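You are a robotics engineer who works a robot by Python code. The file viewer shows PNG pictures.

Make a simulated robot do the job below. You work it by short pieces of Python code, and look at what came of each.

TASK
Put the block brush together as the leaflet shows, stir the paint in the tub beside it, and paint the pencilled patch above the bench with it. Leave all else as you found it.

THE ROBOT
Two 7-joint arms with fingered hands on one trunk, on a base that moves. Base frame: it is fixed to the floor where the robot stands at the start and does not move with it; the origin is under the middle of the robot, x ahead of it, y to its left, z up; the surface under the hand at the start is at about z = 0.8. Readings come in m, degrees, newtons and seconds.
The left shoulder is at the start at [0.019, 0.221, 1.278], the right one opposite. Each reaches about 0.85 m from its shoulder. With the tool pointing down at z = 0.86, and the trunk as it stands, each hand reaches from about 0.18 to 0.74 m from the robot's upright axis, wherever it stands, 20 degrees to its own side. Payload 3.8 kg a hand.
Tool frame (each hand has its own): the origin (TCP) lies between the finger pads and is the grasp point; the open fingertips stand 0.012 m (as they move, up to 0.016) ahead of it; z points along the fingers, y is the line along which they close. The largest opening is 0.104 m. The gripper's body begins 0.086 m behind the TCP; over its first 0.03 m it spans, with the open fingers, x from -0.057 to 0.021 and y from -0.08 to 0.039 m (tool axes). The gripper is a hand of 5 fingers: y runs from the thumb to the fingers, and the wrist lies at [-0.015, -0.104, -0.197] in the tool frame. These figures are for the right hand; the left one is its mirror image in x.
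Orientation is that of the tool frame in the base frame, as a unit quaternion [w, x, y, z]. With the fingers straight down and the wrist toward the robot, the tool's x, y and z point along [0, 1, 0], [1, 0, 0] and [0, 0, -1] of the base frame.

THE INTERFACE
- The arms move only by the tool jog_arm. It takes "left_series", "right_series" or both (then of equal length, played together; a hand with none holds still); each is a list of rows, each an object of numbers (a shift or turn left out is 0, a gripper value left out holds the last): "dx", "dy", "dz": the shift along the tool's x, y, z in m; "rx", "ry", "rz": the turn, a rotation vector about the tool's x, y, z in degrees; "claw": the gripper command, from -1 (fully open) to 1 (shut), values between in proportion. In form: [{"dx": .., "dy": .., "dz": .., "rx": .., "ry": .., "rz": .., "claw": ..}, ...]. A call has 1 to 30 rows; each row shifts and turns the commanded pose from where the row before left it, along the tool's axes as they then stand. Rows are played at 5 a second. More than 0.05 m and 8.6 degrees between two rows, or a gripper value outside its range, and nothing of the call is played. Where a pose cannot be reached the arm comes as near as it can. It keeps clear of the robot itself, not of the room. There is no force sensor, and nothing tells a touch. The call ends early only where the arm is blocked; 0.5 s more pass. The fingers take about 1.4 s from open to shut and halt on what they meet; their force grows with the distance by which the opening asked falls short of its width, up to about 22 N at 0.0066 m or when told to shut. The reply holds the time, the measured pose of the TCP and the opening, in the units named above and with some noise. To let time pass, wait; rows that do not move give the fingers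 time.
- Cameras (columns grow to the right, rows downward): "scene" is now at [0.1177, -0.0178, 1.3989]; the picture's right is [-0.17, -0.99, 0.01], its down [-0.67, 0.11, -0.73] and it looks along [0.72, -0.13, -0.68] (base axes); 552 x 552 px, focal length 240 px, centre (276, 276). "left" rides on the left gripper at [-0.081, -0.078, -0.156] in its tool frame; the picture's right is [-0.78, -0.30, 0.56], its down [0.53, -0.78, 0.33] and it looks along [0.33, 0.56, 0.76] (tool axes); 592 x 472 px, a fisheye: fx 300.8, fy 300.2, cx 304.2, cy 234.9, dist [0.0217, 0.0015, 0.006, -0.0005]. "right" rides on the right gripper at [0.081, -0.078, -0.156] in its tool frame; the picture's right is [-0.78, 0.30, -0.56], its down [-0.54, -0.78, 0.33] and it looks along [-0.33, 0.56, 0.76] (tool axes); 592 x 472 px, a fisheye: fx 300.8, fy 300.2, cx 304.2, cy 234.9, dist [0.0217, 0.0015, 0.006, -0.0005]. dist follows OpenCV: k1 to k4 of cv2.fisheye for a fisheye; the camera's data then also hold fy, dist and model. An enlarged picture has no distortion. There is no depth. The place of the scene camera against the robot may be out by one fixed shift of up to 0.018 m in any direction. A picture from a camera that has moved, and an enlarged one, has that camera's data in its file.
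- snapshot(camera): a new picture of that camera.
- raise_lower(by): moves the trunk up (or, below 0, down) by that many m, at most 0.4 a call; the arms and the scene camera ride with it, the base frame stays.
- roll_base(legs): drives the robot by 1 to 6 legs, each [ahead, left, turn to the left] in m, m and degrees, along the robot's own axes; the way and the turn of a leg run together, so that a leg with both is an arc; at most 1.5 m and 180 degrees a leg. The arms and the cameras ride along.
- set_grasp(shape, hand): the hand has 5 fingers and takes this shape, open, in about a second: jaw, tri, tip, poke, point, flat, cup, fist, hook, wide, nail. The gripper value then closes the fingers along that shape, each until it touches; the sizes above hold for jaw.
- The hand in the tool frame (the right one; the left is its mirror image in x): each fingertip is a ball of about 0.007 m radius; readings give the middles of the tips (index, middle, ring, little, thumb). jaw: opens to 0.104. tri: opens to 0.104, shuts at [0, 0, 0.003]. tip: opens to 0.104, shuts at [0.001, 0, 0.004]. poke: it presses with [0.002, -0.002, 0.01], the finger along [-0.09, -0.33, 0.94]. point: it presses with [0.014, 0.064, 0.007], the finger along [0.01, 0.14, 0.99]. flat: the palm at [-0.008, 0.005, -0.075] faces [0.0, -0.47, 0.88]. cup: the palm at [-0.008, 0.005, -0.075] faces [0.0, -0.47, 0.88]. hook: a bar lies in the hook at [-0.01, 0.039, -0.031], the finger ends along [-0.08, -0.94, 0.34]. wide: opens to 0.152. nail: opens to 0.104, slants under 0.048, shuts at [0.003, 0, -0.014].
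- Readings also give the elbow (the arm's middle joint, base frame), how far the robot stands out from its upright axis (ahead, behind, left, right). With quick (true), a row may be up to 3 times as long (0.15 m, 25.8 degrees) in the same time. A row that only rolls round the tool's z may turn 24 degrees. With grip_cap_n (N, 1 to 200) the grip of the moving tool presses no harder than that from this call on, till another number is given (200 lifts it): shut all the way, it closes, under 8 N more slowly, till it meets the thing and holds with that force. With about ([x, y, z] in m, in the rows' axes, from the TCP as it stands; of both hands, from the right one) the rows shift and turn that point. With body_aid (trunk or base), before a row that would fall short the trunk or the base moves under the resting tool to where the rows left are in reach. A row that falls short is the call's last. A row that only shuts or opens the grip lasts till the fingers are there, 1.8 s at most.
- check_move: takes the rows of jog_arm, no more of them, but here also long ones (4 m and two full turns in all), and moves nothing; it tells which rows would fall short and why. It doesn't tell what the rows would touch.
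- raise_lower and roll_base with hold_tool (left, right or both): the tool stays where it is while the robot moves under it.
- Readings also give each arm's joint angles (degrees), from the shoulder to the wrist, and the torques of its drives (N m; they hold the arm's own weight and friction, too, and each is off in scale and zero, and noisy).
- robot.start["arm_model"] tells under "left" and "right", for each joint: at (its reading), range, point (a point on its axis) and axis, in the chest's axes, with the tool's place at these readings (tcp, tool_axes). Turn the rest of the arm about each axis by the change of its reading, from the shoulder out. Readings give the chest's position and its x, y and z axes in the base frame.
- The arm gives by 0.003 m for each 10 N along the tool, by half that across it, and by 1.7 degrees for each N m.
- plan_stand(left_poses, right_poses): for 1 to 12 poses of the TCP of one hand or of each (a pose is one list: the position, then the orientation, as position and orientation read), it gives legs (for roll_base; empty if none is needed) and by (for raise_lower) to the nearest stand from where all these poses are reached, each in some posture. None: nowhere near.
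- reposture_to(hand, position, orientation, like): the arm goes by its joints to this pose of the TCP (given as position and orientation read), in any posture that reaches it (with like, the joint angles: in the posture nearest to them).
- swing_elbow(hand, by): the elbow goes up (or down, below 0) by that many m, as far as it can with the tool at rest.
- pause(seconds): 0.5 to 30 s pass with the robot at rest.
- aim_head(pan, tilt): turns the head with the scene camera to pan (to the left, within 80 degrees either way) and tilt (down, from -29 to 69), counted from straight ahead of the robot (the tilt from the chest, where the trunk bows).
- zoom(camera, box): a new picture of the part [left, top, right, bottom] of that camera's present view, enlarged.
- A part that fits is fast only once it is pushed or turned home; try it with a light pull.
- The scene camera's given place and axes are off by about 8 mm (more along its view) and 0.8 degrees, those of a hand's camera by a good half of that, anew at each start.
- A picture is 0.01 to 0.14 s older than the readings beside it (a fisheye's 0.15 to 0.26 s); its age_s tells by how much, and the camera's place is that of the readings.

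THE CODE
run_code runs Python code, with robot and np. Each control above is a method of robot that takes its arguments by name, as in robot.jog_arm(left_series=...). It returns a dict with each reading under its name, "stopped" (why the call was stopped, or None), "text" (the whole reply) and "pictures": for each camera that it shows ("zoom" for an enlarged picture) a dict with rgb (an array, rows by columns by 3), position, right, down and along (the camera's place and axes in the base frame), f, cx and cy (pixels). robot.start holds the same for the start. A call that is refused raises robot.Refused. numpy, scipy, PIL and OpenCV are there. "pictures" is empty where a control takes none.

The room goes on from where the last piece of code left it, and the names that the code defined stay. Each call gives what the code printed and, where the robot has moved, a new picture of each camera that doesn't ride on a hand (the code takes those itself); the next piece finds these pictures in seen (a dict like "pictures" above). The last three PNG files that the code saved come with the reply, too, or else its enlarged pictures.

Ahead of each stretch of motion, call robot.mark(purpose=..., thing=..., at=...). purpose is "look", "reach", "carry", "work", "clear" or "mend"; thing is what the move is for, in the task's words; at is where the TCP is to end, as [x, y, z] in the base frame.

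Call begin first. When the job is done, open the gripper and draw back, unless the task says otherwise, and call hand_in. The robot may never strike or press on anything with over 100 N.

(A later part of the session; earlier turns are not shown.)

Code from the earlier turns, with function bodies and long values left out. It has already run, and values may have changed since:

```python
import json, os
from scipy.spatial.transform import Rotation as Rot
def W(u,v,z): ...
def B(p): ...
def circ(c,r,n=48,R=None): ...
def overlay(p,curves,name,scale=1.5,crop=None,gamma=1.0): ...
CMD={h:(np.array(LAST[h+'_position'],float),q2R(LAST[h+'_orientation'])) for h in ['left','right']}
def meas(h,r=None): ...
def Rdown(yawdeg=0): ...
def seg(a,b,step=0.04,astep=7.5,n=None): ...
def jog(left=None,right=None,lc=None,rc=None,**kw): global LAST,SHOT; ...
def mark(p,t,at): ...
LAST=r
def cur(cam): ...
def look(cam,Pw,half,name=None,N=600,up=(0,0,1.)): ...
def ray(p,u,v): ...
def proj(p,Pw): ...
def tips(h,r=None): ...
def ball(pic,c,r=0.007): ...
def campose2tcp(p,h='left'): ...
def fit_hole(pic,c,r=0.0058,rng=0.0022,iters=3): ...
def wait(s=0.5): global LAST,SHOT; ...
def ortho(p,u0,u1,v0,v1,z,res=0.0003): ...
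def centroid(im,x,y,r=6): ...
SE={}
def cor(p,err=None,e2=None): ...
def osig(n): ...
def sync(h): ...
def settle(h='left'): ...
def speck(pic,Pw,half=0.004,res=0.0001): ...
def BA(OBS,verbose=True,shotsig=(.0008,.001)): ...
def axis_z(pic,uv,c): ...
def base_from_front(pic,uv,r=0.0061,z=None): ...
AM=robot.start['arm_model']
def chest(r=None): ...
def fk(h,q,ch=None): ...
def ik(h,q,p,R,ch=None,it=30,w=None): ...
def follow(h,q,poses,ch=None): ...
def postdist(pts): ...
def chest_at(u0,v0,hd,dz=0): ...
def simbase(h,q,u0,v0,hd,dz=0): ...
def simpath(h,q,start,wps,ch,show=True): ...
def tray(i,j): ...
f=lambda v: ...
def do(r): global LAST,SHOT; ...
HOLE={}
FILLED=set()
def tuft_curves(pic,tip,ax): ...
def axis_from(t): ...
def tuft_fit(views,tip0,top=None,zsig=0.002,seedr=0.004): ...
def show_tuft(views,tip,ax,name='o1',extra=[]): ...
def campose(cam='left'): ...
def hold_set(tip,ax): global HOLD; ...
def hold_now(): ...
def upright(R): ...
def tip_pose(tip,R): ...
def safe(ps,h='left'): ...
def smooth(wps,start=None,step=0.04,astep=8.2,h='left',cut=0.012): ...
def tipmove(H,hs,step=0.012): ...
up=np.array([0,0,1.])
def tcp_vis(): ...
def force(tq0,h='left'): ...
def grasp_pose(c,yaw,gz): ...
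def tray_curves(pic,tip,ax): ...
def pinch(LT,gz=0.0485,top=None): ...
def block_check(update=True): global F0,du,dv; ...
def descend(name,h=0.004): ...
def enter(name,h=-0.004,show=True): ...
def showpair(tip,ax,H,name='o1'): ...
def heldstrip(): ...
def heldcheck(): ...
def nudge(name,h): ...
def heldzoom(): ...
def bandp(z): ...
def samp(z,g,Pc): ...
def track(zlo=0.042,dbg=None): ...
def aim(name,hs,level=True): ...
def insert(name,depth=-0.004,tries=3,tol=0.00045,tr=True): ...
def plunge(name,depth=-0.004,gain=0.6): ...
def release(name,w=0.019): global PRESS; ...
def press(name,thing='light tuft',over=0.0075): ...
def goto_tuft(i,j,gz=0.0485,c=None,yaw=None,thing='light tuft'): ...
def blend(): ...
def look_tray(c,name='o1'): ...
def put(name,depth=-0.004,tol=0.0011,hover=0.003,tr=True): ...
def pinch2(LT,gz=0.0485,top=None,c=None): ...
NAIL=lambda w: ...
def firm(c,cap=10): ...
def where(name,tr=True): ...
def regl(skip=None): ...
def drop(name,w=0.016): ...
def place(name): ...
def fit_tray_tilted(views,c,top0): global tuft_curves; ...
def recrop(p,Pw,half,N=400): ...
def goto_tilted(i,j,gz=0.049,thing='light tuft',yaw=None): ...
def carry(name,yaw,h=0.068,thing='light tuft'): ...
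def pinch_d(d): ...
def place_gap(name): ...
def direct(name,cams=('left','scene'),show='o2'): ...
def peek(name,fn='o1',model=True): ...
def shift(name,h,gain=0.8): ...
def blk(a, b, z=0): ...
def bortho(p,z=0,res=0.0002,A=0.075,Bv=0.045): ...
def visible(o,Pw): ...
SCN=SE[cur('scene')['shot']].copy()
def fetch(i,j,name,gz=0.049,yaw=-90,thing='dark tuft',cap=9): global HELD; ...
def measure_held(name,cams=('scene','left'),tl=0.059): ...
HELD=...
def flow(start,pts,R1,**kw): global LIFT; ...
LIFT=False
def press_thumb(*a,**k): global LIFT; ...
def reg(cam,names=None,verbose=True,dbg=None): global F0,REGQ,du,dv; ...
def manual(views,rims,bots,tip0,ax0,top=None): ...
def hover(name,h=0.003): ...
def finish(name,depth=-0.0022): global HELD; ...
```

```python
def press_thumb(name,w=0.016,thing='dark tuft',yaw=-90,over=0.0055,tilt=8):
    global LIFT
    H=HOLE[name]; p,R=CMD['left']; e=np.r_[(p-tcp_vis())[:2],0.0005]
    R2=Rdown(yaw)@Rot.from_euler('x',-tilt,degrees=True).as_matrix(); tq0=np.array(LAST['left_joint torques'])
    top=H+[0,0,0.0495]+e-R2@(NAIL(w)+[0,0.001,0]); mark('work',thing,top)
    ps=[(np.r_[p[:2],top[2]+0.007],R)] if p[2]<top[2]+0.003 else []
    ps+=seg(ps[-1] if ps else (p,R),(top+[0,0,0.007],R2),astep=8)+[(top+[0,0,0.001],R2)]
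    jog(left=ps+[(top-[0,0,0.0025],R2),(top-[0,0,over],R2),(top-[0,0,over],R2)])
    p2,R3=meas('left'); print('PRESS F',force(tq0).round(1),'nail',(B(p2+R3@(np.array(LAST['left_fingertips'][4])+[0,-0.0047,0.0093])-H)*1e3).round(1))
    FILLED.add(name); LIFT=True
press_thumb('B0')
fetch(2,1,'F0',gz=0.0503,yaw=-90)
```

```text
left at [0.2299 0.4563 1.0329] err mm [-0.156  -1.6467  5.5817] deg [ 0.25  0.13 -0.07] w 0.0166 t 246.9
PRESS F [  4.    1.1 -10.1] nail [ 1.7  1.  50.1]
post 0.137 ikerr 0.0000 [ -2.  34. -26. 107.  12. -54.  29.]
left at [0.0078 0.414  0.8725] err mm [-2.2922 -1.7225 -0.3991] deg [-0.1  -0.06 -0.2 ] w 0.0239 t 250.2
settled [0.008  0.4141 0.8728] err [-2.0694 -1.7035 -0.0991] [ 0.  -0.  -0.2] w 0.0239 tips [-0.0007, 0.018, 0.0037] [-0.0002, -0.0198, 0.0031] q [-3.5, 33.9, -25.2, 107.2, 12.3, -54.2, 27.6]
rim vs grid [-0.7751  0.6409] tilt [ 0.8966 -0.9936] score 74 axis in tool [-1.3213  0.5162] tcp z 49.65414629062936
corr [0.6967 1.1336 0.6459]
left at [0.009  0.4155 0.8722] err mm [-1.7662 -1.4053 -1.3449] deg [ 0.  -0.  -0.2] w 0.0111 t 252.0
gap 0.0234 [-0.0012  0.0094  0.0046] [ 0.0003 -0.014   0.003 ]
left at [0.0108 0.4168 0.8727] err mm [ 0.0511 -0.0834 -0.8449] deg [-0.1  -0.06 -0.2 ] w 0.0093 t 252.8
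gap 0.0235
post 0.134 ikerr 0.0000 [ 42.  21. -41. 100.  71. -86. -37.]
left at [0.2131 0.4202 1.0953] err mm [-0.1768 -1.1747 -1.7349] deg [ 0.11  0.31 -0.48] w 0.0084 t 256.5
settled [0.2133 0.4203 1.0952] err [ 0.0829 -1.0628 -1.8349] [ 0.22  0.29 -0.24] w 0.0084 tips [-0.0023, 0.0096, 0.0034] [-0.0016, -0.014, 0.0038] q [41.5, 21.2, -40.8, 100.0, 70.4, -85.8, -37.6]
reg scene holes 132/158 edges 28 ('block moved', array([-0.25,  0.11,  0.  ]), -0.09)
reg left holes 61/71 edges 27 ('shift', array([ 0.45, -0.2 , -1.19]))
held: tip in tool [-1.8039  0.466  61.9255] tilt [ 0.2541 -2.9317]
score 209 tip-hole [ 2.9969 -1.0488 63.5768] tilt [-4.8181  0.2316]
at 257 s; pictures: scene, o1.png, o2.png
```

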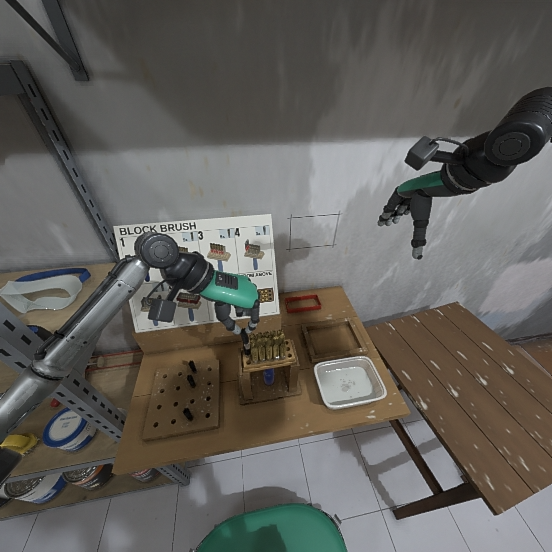

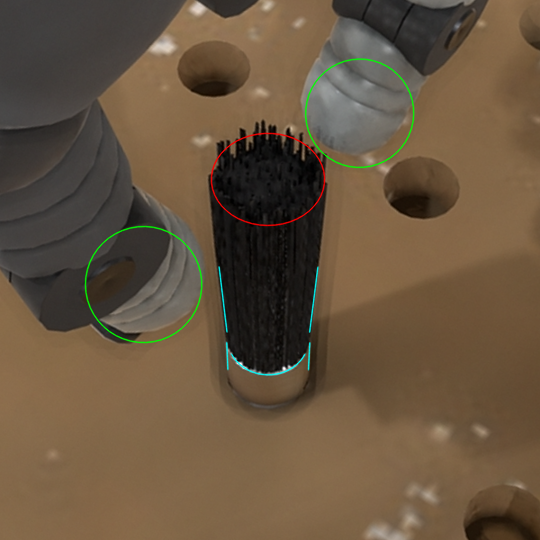

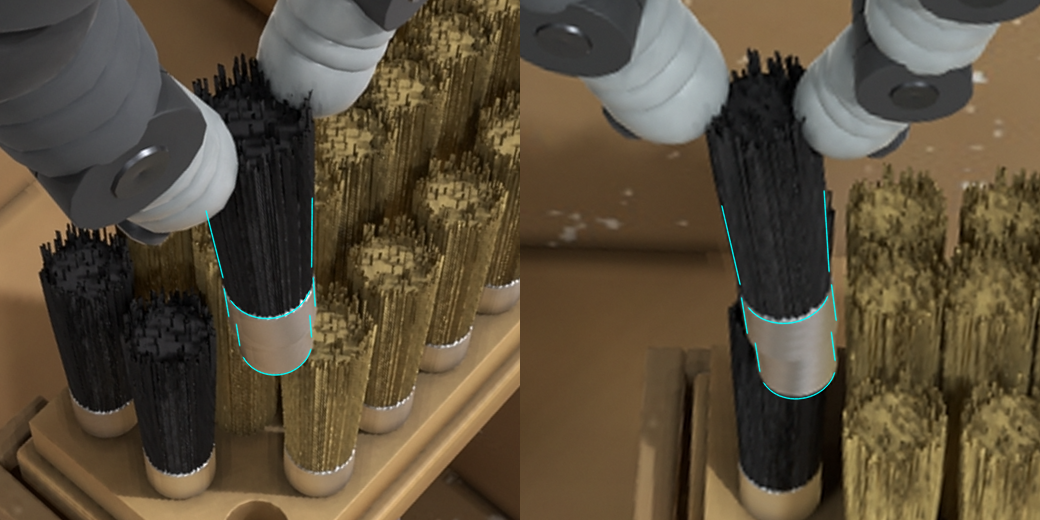

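```python
d=hover('F0')
```

```text
left at [0.2151 0.4219 1.0345] err mm [-0.4212 -0.2796 -1.9562] deg [-0.06  0.15 -0.23] w 0.0084 t 258.2
settled [0.2163 0.4201 1.0351] err [ 0.8079 -2.0599 -1.3562] [-0.06  0.15 -0.23] w 0.0084 tips [-0.0023, 0.0096, 0.0034] [-0.0023, -0.0141, 0.003] q [39.5, 20.4, -45.9, 95.5, 64.9, -82.3, -40.2]
reg left holes 46/51 edges 16 ('shift', array([-1.64, -0.01, -1.03]))
track [-0.55  0.14  0.03 -0.06 -0.27 -3.47] ncc [0.81 0.73] tip moved (tool) [-0.64  0.22  0.03]
tip-hole [ 0.14 -0.37  3.46] tilt [-0.27  0.09]
at 259 s; pictures: scene, o1.png
```

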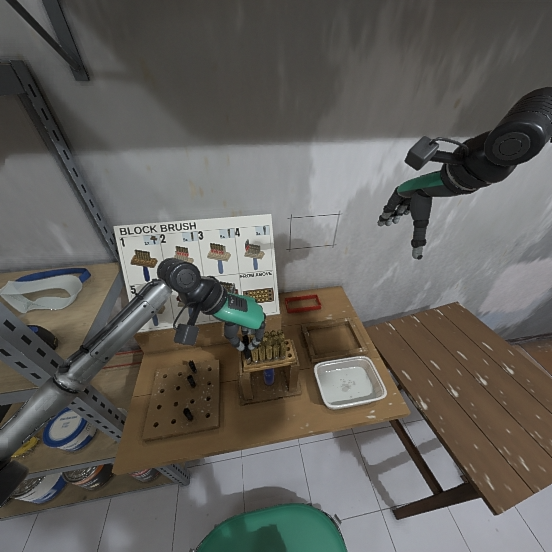

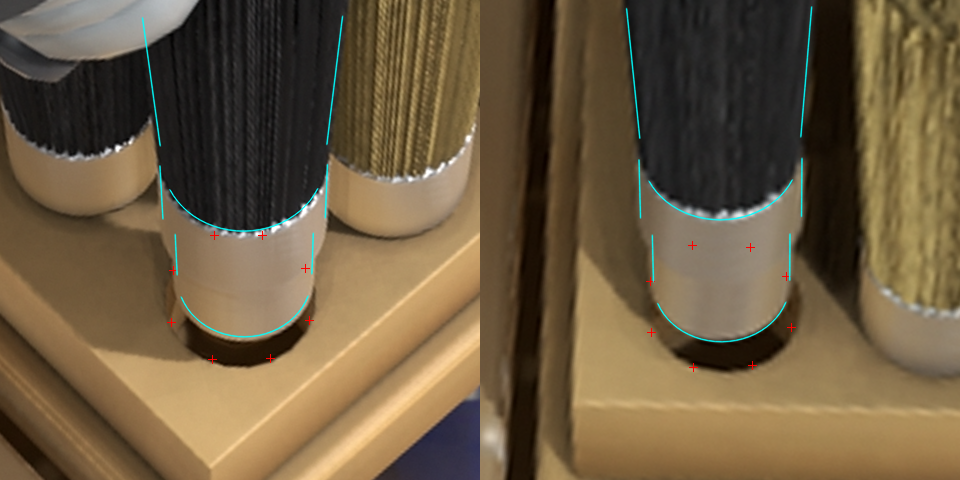

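```python
finish('F0',-0.0016)
```

```text
left at [0.2155 0.4219 1.0311] err mm [ 0.1242 -0.4996 -0.3008] deg [ 0.06  0.13 -0.24] w 0.008 t 259.3
settled [0.2156 0.4219 1.0311] err [ 0.2171 -0.5366 -0.3008] [ 0.06  0.13 -0.24] w 0.008 tips [-0.0023, 0.0096, 0.0034] [-0.0023, -0.0141, 0.003] q [39.2, 20.3, -46.0, 95.1, 64.8, -81.7, -40.6]
reg left holes 22/25 edges 15 ('shift', array([ 0.84, -0.7 ,  0.18]))
track [-0.55  0.    0.08 -0.63 -0.07 -3.36] ncc [0.79 0.77] tip moved (tool) [-0.43  0.64  0.05]
tip-hole [ 1.07 -0.11 -0.15] tilt [-0.89 -0.12]
NOT RELEASED
at 260 s; pictures: scene, o2.png
```

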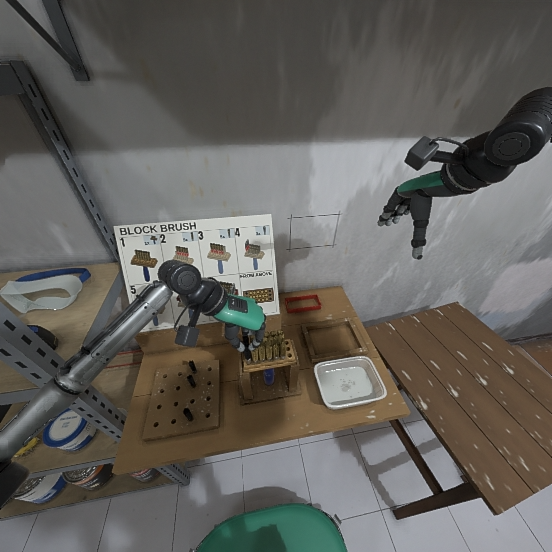

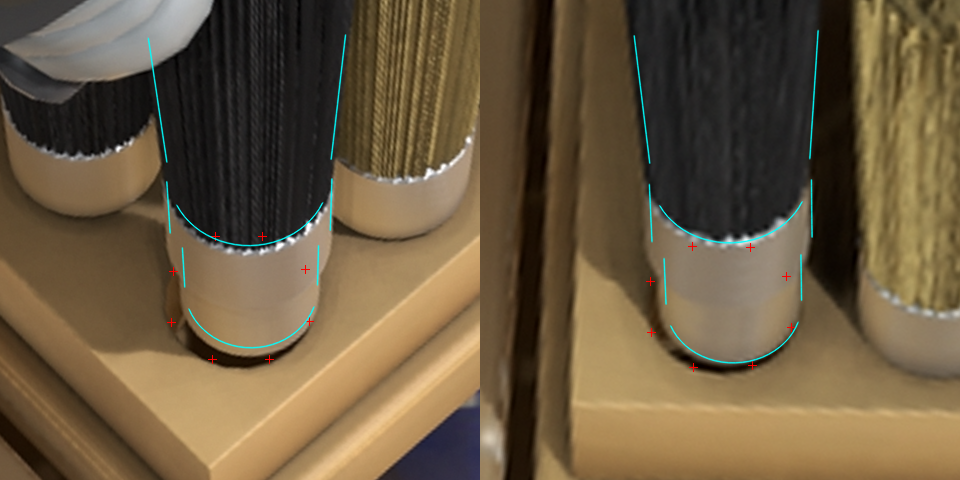

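```python
p,R=CMD['left']; s_=W(-0.0006,0.0001,0)
jog(left=[(p+s_+[0,0,0.002],R),(p+s_-[0,0,0.0004],R)]); settle(); d=where('F0'); SE[cur('scene')['shot']]=SCN.copy(); peek('F0','o2',model=False)
```

```text
left at [0.2153 0.4219 1.0311] err mm [ 0.5014 -0.6186  0.0992] deg [ 0.06  0.13 -0.24] w 0.0079 t 260.6
settled [0.2154 0.4219 1.0311] err [ 0.5943 -0.6556  0.0992] [ 0.13 -0.12 -0.24] w 0.0079 tips [-0.0017, 0.0081, 0.0042] [-0.0023, -0.0141, 0.003] q [39.2, 20.4, -46.0, 95.1, 64.8, -81.7, -40.7]
reg left holes 31/36 edges 15 ('shift', array([ 0.91, -0.46,  0.3 ]))
track [-0.6  -0.11  0.08 -0.57 -0.11 -3.54] ncc [0.78 0.76] tip moved (tool) [-0.51  0.48  0.04]
tip-hole [ 0.73  0.03 -0.05] tilt [-0.84 -0.11]
at 261 s; pictures: scene, o2.png
```

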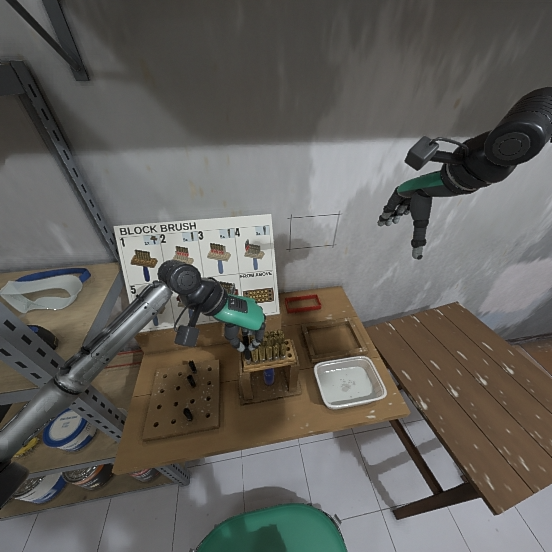

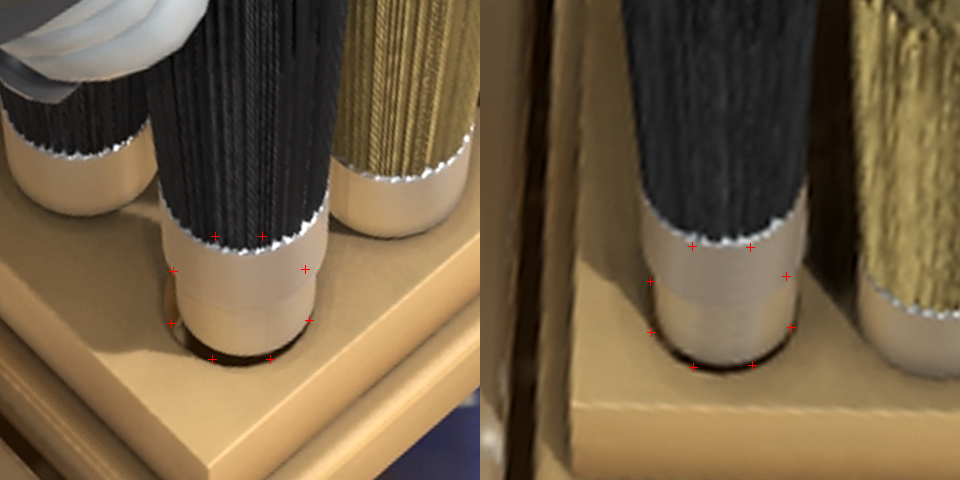

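```python
drop('F0'); HELD=False
```

```text
left at [0.214  0.4207 1.031 ] err mm [-0.7404 -1.8466 -0.0008] deg [ 0.06  0.13 -0.24] w 0.0144 t 262.4
settled [0.2138 0.4213 1.0313] err [-0.9273 -1.2342  0.2992] [ 0.06  0.13 -0.24] w 0.015 tips [-0.0024, 0.0123, 0.0041] [-0.0027, -0.0161, 0.0041] q [39.2, 20.4, -45.9, 95.1, 64.8, -81.8, -40.7]
reg left holes 25/46 edges 11 ('shift', array([ 0.27, -0.43, -2.87]))
at 263 s; pictures: scene, o1.png
```

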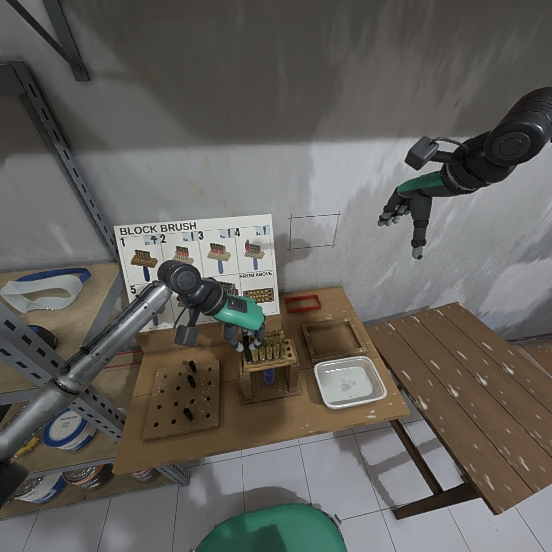

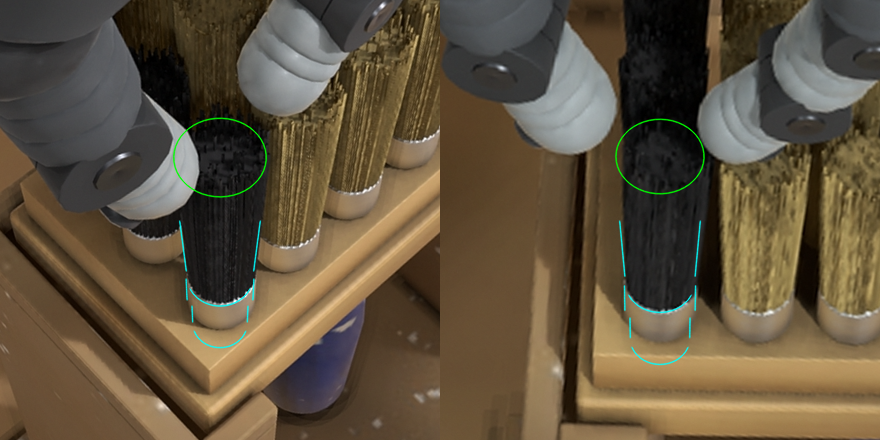

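```python
blend(); press_thumb('F0')
fetch(0,2,'B6',gz=0.049,yaw=-5)
```

```text
left at [0.2292 0.4174 1.0324] err mm [-1.354  -2.8466  5.0817] deg [ 0.4   0.22 -0.28] w 0.0151 t 264.9
PRESS F [ 1.7 -0.3 -9.3] nail [-0.1 -0.6 49.3]
post 0.125 ikerr 0.0001 [ 16.  25. -32.  87.  24. -51.   9.]
left at [0.0527 0.4981 0.8708] err mm [-0.2759 -2.6482 -0.7991] deg [ 0.05 -0.1  -0.39] w 0.0225 t 267.9
settled [0.0528 0.498  0.8712] err [-0.183  -2.6852 -0.3991] [ 0.15 -0.06 -0.39] w 0.0225 tips [0.0003, 0.0181, 0.0036] [0.0004, -0.0199, 0.0026] q [15.3, 25.7, -31.4, 87.6, 24.4, -51.4, 8.5]
rim vs grid [-1.0483 -0.3559] tilt [0.07   0.2016] score 74 axis in tool [ 0.622  -0.8966] tcp z 48.02514482127307
corr [-1.4061  0.5537  0.9749]
left at [0.0511 0.5012 0.8709] err mm [-0.5286 -0.0669 -1.6739] deg [ 0.15 -0.06 -0.39] w 0.0087 t 269.9
gap 0.0245 [-0.001   0.0123  0.0044] [-0.0001 -0.0122  0.0032]
left at [0.0512 0.5012 0.871 ] err mm [-0.4357 -0.1039 -1.5739] deg [ 0.15 -0.06 -0.39] w 0.0071 t 270.6
gap 0.0228
post 0.133 ikerr 0.0000 [ 37.  -6. -51.  96.  -3. -97.  46.]
left at [0.3092 0.457  1.0967] err mm [-0.3214 -1.577  -0.3349] deg [ 0.23  0.2  -0.17] w 0.0072 t 273.5
settled [0.3125 0.4571 1.0955] err [ 2.9467 -1.4778 -1.5349] [ 0.09 -0.01 -0.18] w 0.0072 tips [-0.0003, 0.0106, 0.0042] [-0.0001, -0.0122, 0.0032] q [45.2, 0.2, -58.8, 96.4, 6.8, -96.5, 55.7]
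reg scene holes 92/111 edges 25 ('block moved', array([0.28, 0.09, 0.  ]), -0.06)
reg left holes 140/144 edges 35 ('shift', array([-0.75, -1.17, -0.41]))
held: tip in tool [-1.4394 -2.9504 59.1161] tilt [-0.264   2.1194]
score 207 tip-hole [ 0.5196 -0.34   66.9795] tilt [ 0.37   -0.2338]
at 274 s; pictures: scene, o1.png, o2.png
```

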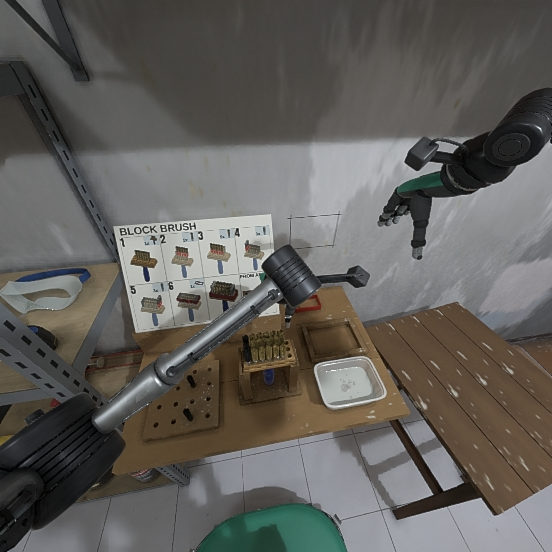

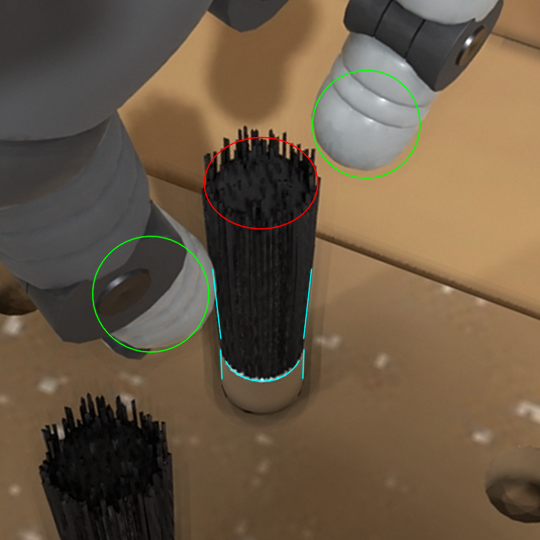

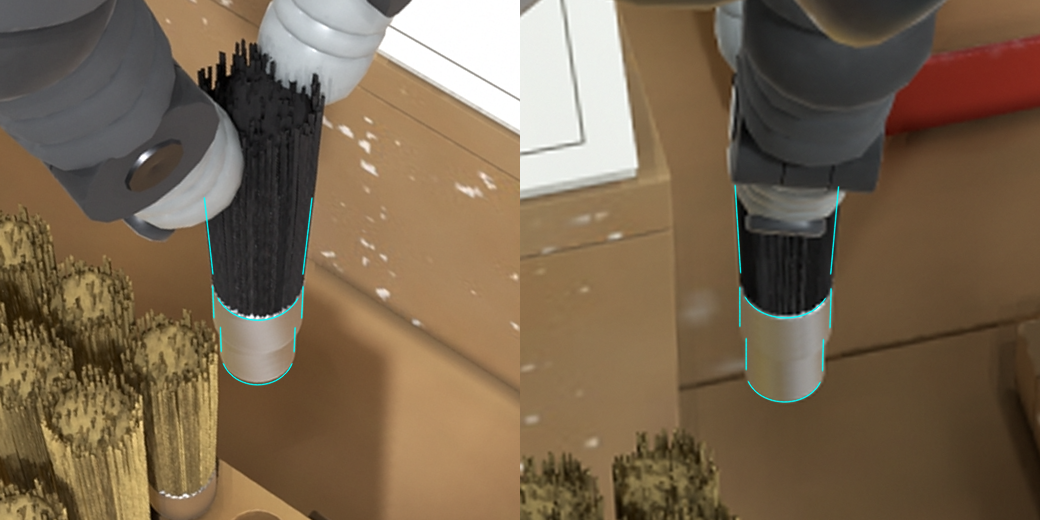

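```python
d=hover('B6'); os.replace('o1.png','o3.png')
if REGQ>0.6 and np.hypot(d[0],d[1])<0.0011: finish('B6',-0.004)
```

```text
left at [0.3093 0.4568 1.0313] err mm [ 0.3471 -2.0839 -1.7554] deg [ 0.13  0.14 -0.17] w 0.0077 t 275.3
settled [0.3097 0.4566 1.0299] err [ 0.6818 -2.3246 -3.1554] [ 0.09 -0.01 -0.18] w 0.0077 tips [-0.0003, 0.0106, 0.0042] [-0.0017, -0.0119, 0.0028] q [40.9, 2.6, -62.7, 92.7, 3.9, -88.4, 58.8]
reg left holes 109/112 edges 22 ('shift', array([-0.45,  0.1 , -0.08]))
track [-0.94  0.21 -0.1   0.32 -0.26 -5.52] ncc [0.72 0.62] tip moved (tool) [-1.42 -0.12 -0.11]
tip-hole [ 0.84 -1.2   2.64] tilt [-0.12  0.17]
left at [0.3095 0.4571 1.0314] err mm [ 1.2254 -2.7995 -1.0142] deg [ 0.09 -0.01 -0.18] w 0.0063 t 276.4
settled [0.3095 0.4573 1.0315] err [ 1.2064 -2.5767 -0.9142] [ 0.09 -0.01 -0.18] w 0.0063 tips [-0.0003, 0.0106, 0.0042] [-0.0006, -0.0118, 0.0028] q [40.9, 2.6, -62.6, 92.5, 4.0, -88.2, 58.7]
reg left holes 113/119 edges 28 ('shift', array([-0.3 , -0.53, -1.12]))
track [-0.93  0.01 -0.08 -0.61 -0.06 -5.31] ncc [0.8  0.68] tip moved (tool) [-1.16  0.6  -0.06]
tip-hole [1.   0.72 2.73] tilt [ 0.03 -0.87]
at 277 s; pictures: scene, o3.png
```

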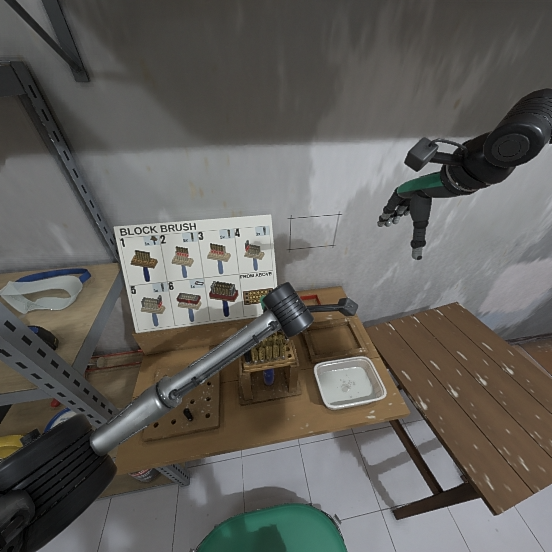

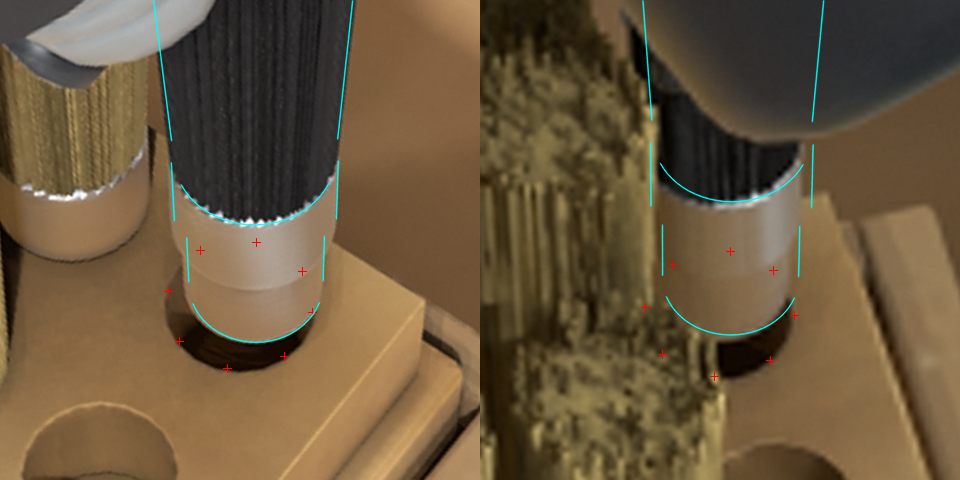

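```python
d=shift('B6',0.0018,0.7)
if REGQ>0.6 and np.hypot(d[0],d[1])<0.0011: finish('B6',-0.004)
else: SE[cur('scene')['shot']]=SCN.copy(); peek('B6')
```

```text
left at [0.3093 0.4566 1.0303] err mm [ 1.6494 -2.7241 -1.1799] deg [ 0.09 -0.01 -0.18] w 0.0062 t 277.6
settled [0.3092 0.4567 1.0301] err [ 1.5565 -2.6871 -1.3799] [ 0.09 -0.01 -0.18] w 0.0062 tips [-0.0003, 0.0106, 0.0042] [-0.0006, -0.0118, 0.0028] q [40.7, 2.8, -62.7, 92.7, 3.9, -88.1, 58.8]
reg left holes 113/116 edges 27 ('shift', array([ 0.8 ,  0.12, -0.51]))
track [-0.99  0.01 -0.12 -0.18 -0.28 -5.35] ncc [0.79 0.68] tip moved (tool) [-1.47  0.19 -0.12]
tip-hole [1.   0.06 1.2 ] tilt [-0.13 -0.43]
left at [0.3078 0.4565 1.0255] err mm [ 0.8816 -2.8526 -0.7804] deg [ 0.09 -0.01 -0.18] w 0.0053 t 279.0
settled [0.3077 0.4564 1.0254] err [ 0.7517 -2.9085 -0.8804] [ 0.03  0.08 -0.02] w 0.0053 tips [-0.0003, 0.0106, 0.0042] [-0.0006, -0.0119, 0.0038] q [40.4, 3.0, -62.8, 92.3, 3.7, -87.4, 58.9]
reg left holes 104/105 edges 30 ('shift', array([ 0.7 , -0.27, -0.31]))
track [-0.66 -0.07 -0.05 -0.05 -0.18 -3.38] ncc [0.85 0.71] tip moved (tool) [-0.96 -0.03 -0.05]
tip-hole [ 1.   -0.02 -3.56] tilt [ 0.05 -0.13]
NOT RELEASED
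at 280 s; pictures: scene, o2.png
```

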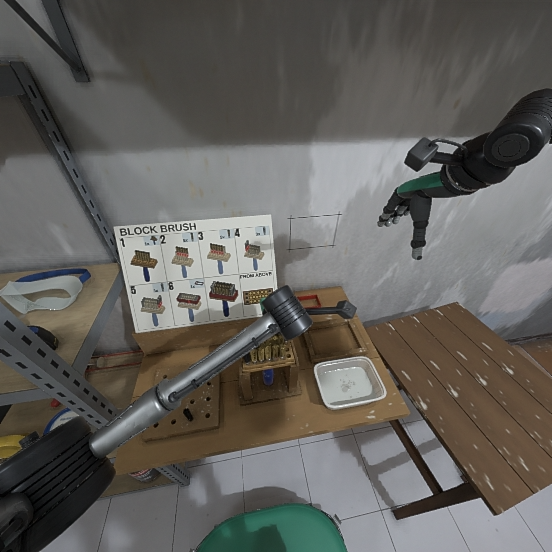

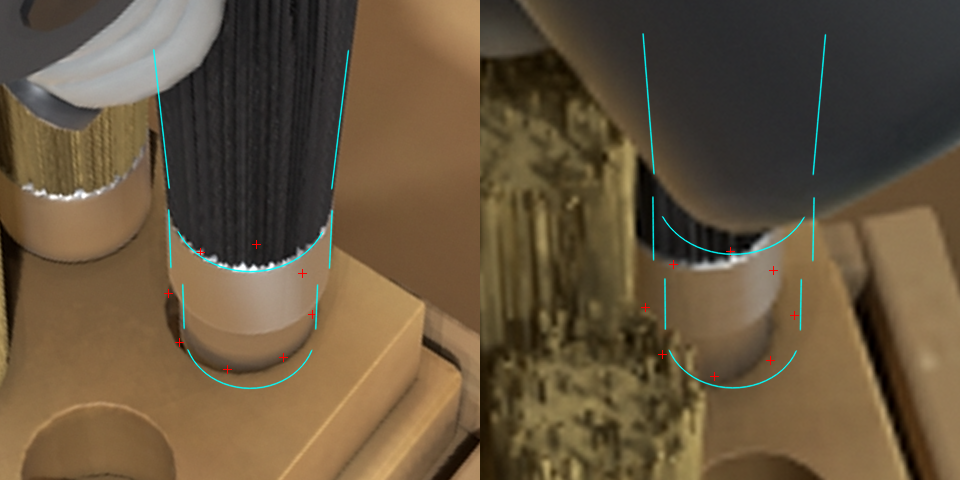

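```python
import inspect
drop('B6'); HELD=False
```

```text
left at [0.3074 0.4568 1.0251] err mm [ 0.4909 -2.482  -1.1804] deg [ 0.03  0.08 -0.02] w 0.0173 t 281.0
settled [0.3076 0.4568 1.0251] err [ 0.6767 -2.5559 -1.1804] [ 0.03  0.08 -0.02] w 0.0173 tips [0.0002, 0.0156, 0.0038] [-0.0011, -0.0182, 0.0034] q [40.4, 3.0, -62.9, 92.3, 3.7, -87.4, 58.9]
reg left holes 69/104 edges 34 ('shift', array([ 1.27,  1.43, -0.24]))
at 281 s; pictures: scene, o1.png
```

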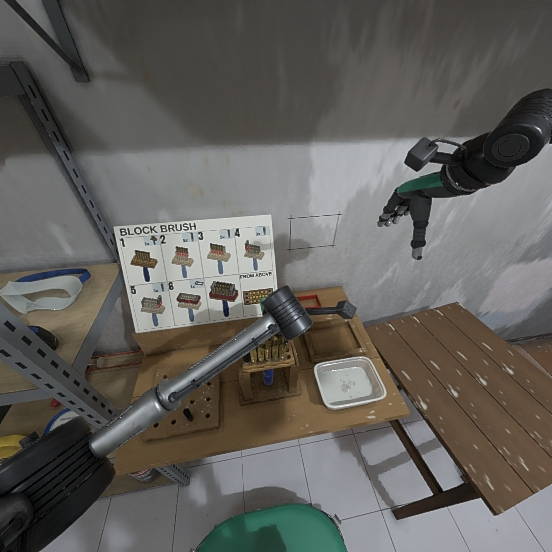

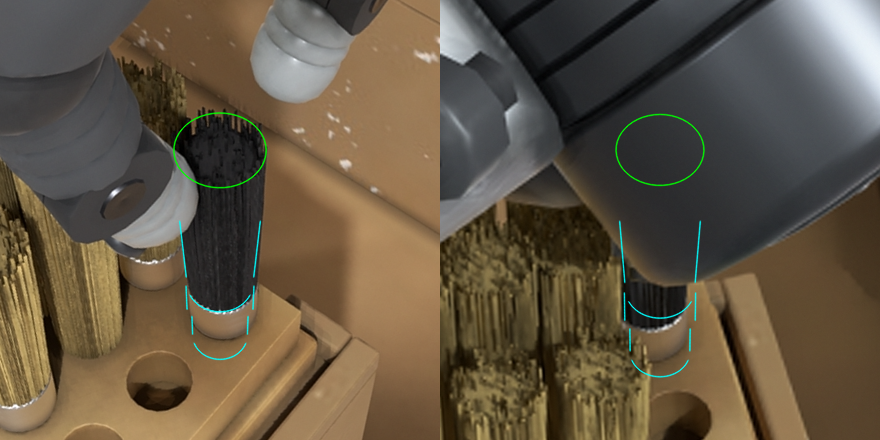

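```python
blend(); press_thumb('B6',yaw=-5)
```

```text
left at [0.3093 0.4731 1.0317] err mm [-0.3715 -2.9141  4.3817] deg [-0.03  0.09 -0.38] w 0.0175 t 283.2
PRESS F [  3.7   3.1 -10.3] nail [-3.2 -0.6 48.7]
at 283 s; pictures: scene
```

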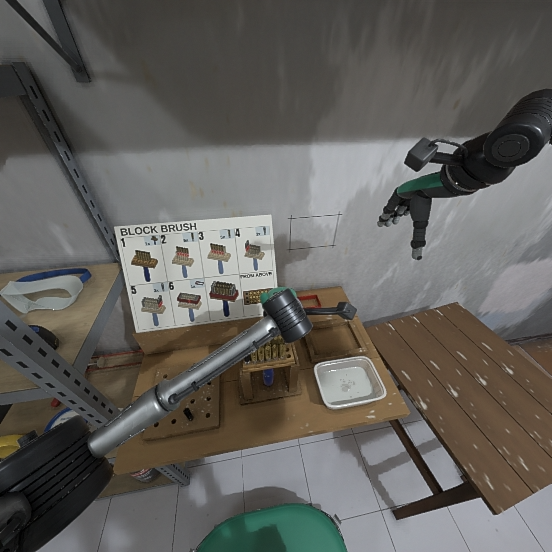

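```python
sc=fetch(1,2,'F6',gz=0.049,yaw=-15)
```

```text
post 0.137 ikerr 0.0001 [ 23.  42. -53.  96.  25. -46.  32.]
left at [0.0519 0.459  0.8697] err mm [-0.7816  0.4097 -1.8991] deg [ 0.47  0.08 -0.07] w 0.0228 t 286.2
settled [0.0521 0.459  0.8699] err [-0.5588  0.4287 -1.6991] [ 0.47  0.08 -0.07] w 0.0228 tips [0.0005, 0.0195, 0.004] [0.0003, -0.0195, 0.0028] q [22.1, 42.0, -52.8, 96.7, 24.1, -45.8, 31.8]
rim vs grid [-0.6312  0.6558] tilt [ 1.1434 -0.4769] score 71 axis in tool [-0.0972 -1.6708] tcp z 47.372937137624135
corr [-0.9984 -0.3554  1.6271]
left at [0.0512 0.4572 0.8714] err mm [-0.5224 -1.0933 -1.8261] deg [ 0.47  0.08 -0.07] w 0.0092 t 288.2
gap 0.023 [-0.0005  0.0097  0.0049] [-0.0005 -0.0133  0.0032]
left at [0.0513 0.4571 0.8714] err mm [-0.4295 -1.1303 -1.8261] deg [ 0.47  0.08 -0.07] w 0.0084 t 289.0
gap 0.023
post 0.136 ikerr 0.0000 [ 47.   7. -63. 105.  15. -94.  54.]
left at [0.3099 0.4212 1.0957] err mm [-0.7172 -1.7715 -1.3349] deg [-0.28  0.48 -0.61] w 0.0085 t 292.0
settled [0.3099 0.4212 1.0957] err [-0.7172 -1.7715 -1.3349] [-0.12  0.43 -0.68] w 0.0075 tips [-0.0005, 0.0097, 0.0049] [-0.0009, -0.0121, 0.0031] q [47.2, 6.9, -63.8, 105.1, 15.2, -94.0, 54.2]
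reg scene holes 68/83 edges 45 ('block moved', array([-2.43, -1.19,  0.  ]), -0.45)
reg left holes 83/96 edges 58 ('shift', array([-1.36,  0.05, -0.57]))
held: tip in tool [-1.0964 -1.6172 58.8789] tilt [-0.2178  0.9486]
score 205 tip-hole [ 1.8588  2.5001 66.576 ] tilt [ 0.2927 -1.2179]
at 292 s; pictures: scene, o1.png, o2.png
```

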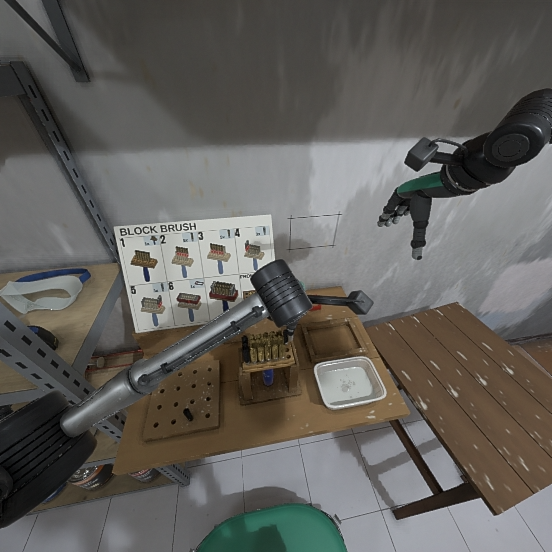

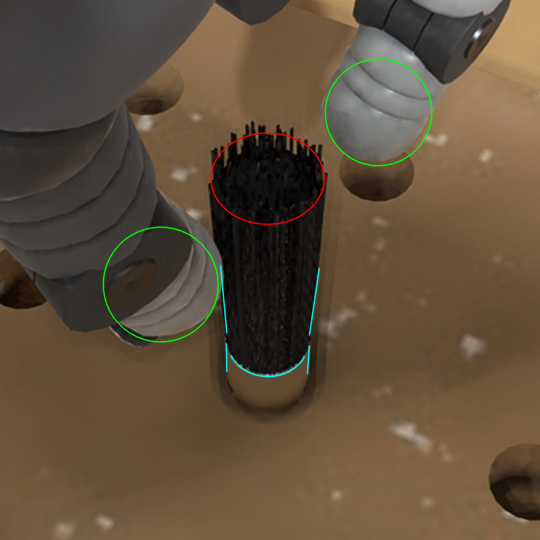

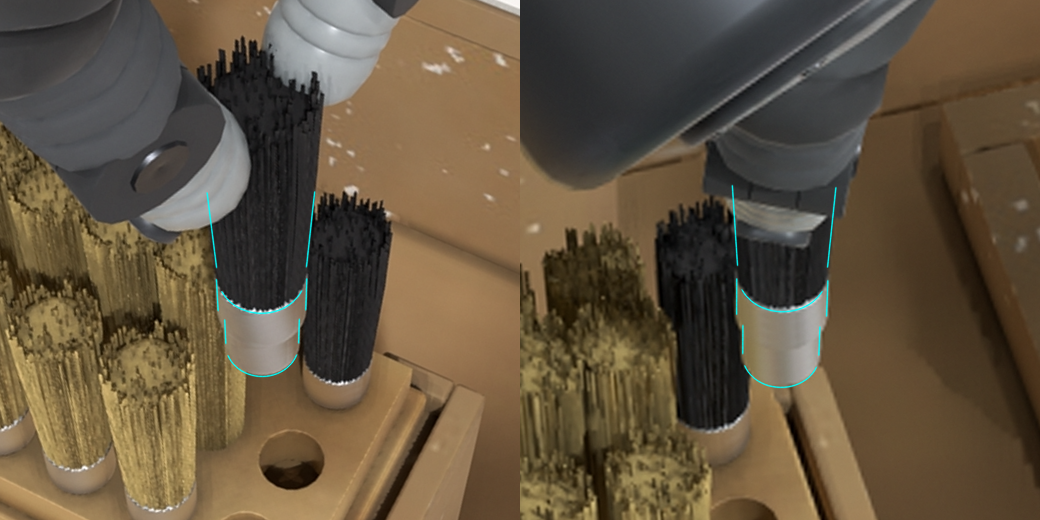

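```python
print(np.array(AM['left']['range']))
def aim(name,hs,level=True,dyaw=0):
    H=HOLE[name]; tip,ax=hold_now(); p,R=CMD['left']
    w=np.cross(ax,[0,0,1.])
    if not level or np.linalg.norm(w)<np.radians(1.2): w*=0
    tv=tcp_vis(); ps=[]
    for k,z in enumerate(hs):
        dR=Rot.from_euler('z',dyaw*min(1,(k+1)/2),degrees=True).as_matrix()@Rot.from_rotvec(w).as_matrix(); arm=dR@(tip-tv)
        ps.append((H+[0,0,z]-arm+p-tv,dR@R))
    assert safe(ps)
    jog(left=ps); settle()
def hover(name,h=0.003,dyaw=0):
    aim(name,[0.062,0.040,0.016,h],dyaw=dyaw); d=where(name)
    if REGQ>0.6 and np.hypot(d[0],d[1])>0.0010: d=shift(name,0.002,0.8)
    SE[cur('scene')['shot']]=SCN.copy(); peek(name); return d
d=hover('F6',dyaw=-8)
```

```text
[[ -66.  170.]
 [ -23.  147.]
 [-147.  147.]
 [   2.  144.]
 [-164.  164.]
 [-115.  115.]
 [-172.  172.]]
post 0.203 ikerr 0.0000 [ 43.  11. -66. 102.  16. -81.  49.]
left at [0.3077 0.4188 1.0309] err mm [-0.9275 -3.011  -2.5467] deg [ 0.1   0.36 -0.16] w 0.0075 t 293.6
settled [0.3077 0.4188 1.0311] err [-0.9275 -3.011  -2.3467] [ 0.15  0.25 -0.16] w 0.0085 tips [-0.0005, 0.0097, 0.0049] [-0.0009, -0.0121, 0.0031] q [42.1, 11.3, -66.2, 102.6, 15.7, -81.5, 48.6]
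reg left holes 1/24 edges 53 ('shift', array([-3.32,  0.97,  0.35]))
track [-0.19  0.01 -0.04  0.47 -0.38 -0.73] ncc [0.77 0.82] tip moved (tool) [-0.59 -0.46 -0.05]
tip-hole [-1.13 -0.66  2.86] tilt [-0.33  0.38]
at 294 s; pictures: scene, o1.png
```

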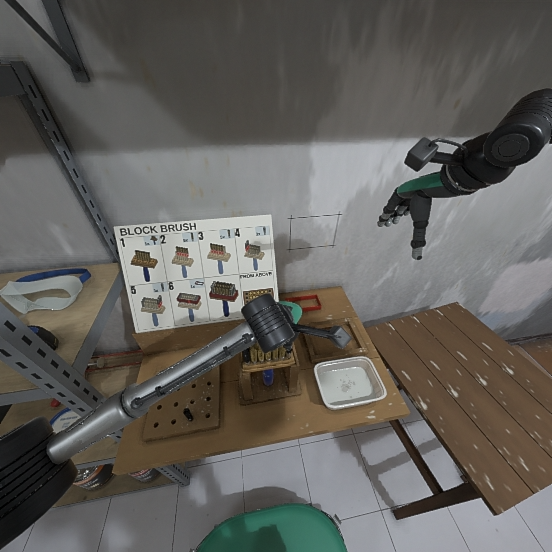

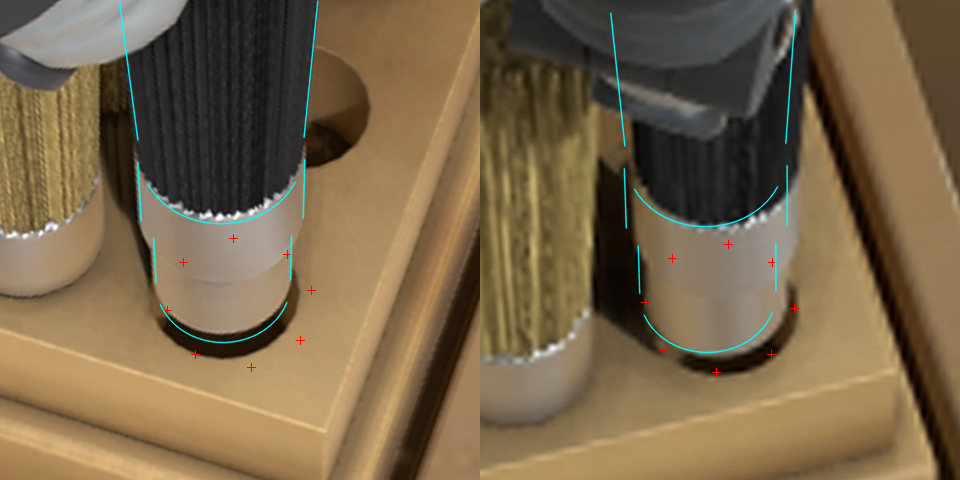

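```python
p,R=CMD['left']
jog(left=[(p+W(0.0005,0,-0.002),R),(p+W(0.0005,0,-0.0065),R)]); settle()
s=cur('left'); print(SE.get(s['shot']))
SE[cur('scene')['shot']]=SCN.copy(); peek('F6',model=False)
```

```text
left at [0.3097 0.4183 1.0245] err mm [ 0.6347 -3.5084 -2.4467] deg [ 0.15  0.25 -0.16] w 0.0086 t 294.9
settled [0.3099 0.4183 1.0246] err [ 0.8205 -3.5823 -2.3467] [ 0.15  0.25 -0.16] w 0.0086 tips [-0.0005, 0.0097, 0.0049] [-0.0005, -0.0123, 0.0037] q [41.7, 11.2, -66.5, 101.8, 15.2, -80.6, 48.7]
None
at 295 s; pictures: scene, o1.png
```

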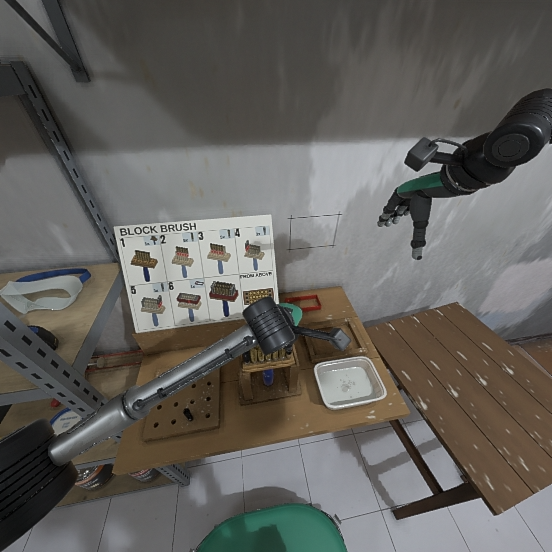

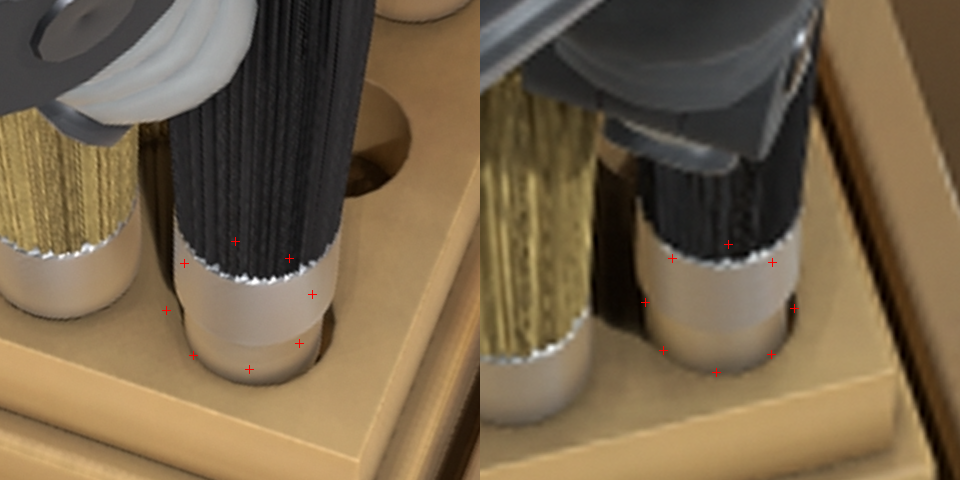

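```python
drop('F6'); HELD=False
```

```text
left at [0.3098 0.4182 1.0247] err mm [ 0.6906 -3.6383 -2.2467] deg [ 0.15  0.25 -0.16] w 0.0171 t 297.0
settled [0.3098 0.4182 1.0247] err [ 0.6906 -3.6383 -2.2467] [ 0.15  0.25 -0.16] w 0.0175 tips [-0.0008, 0.0149, 0.0035] [-0.0007, -0.0157, 0.003] q [41.7, 11.2, -66.5, 101.8, 15.2, -80.7, 48.7]
reg left holes 1/13 edges 43 ('shift', array([-3.1 ,  3.12,  1.13]))
at 297 s; pictures: scene, o1.png
```

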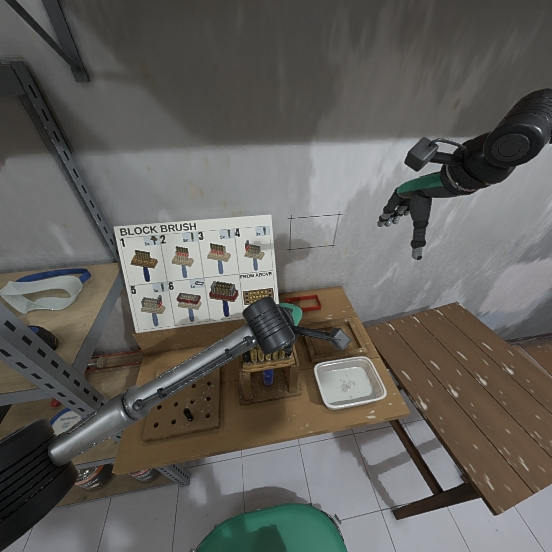

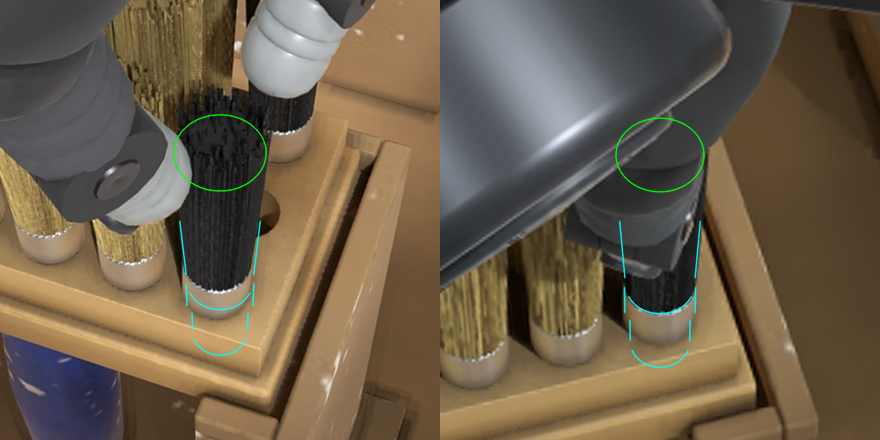

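```python
blend(); press_thumb('F6',yaw=-28)
s=cur('scene'); SE[s['shot']]=SCN.copy(); H=HOLE['F6']
views=[look(c_,H+[0,0,0.03],0.036,N=440) for c_ in ('left','scene')]
show_tuft(views,H-[0,0,0.0103],up,extra=[(circ(H+[0,0,0.0495],0.007),(0,255,0))])
```

```text
left at [0.3148 0.4339 1.0331] err mm [-0.1704 -4.2812  5.7817] deg [ 0.39  0.15 -0.33] w 0.0174 t 299.1
PRESS F [  1.5   3.8 -11.5] nail [-2.   1.4 49.8]
at 299 s; pictures: scene, o1.png
```

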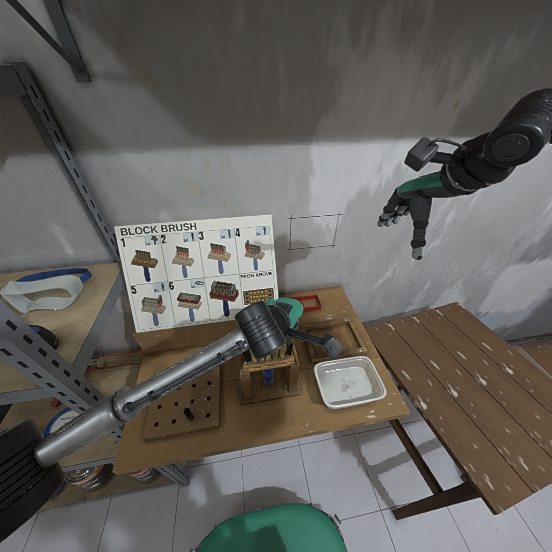

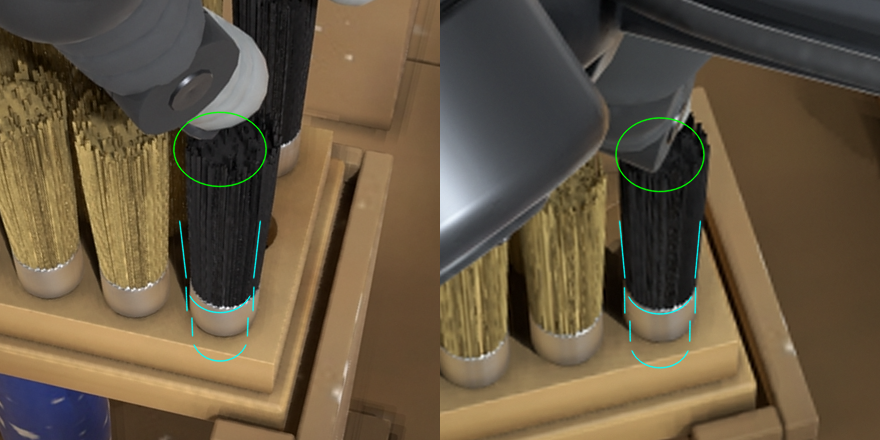

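```python
LT=goto_tuft(3,2,gz=0.0503,thing='dark tuft')
reg('scene')
v=look('scene',blk(0,0,0.025),0.075,'o2',N=1000)
curves=[]
for n in FILLED:
    curves.append((circ(HOLE[n]+[0,0,0.0495],0.007),(0,255,0)))
overlay(v,curves,'o3',scale=1)
```

```text
post 0.182 ikerr 0.0000 [ 17.  53. -60. 112.  14. -47.  48.]
left at [0.0523 0.3746 0.8719] err mm [ 0.2249  0.2344 -0.9991] deg [-0.1  -0.05 -0.56] w 0.0251 t 301.9
settled [0.0523 0.3746 0.8722] err [ 0.132   0.2714 -0.6991] [-0.05  0.1  -0.39] w 0.0251 tips [0.0007, 0.0183, 0.0041] [0.0002, -0.0204, 0.0033] q [16.9, 53.3, -59.7, 112.2, 13.6, -46.2, 48.0]
rim vs grid [0.8954 0.6061] tilt [-0.7     0.4885] score 73 axis in tool [-1.2867 -0.8075] tcp z 48.87726892815047
reg scene holes 1/5 edges 77 ('block moved', array([-2.03, -0.55,  0.  ]), -0.57)
at 302 s; pictures: scene, o1.png, o2.png, o3.png
```

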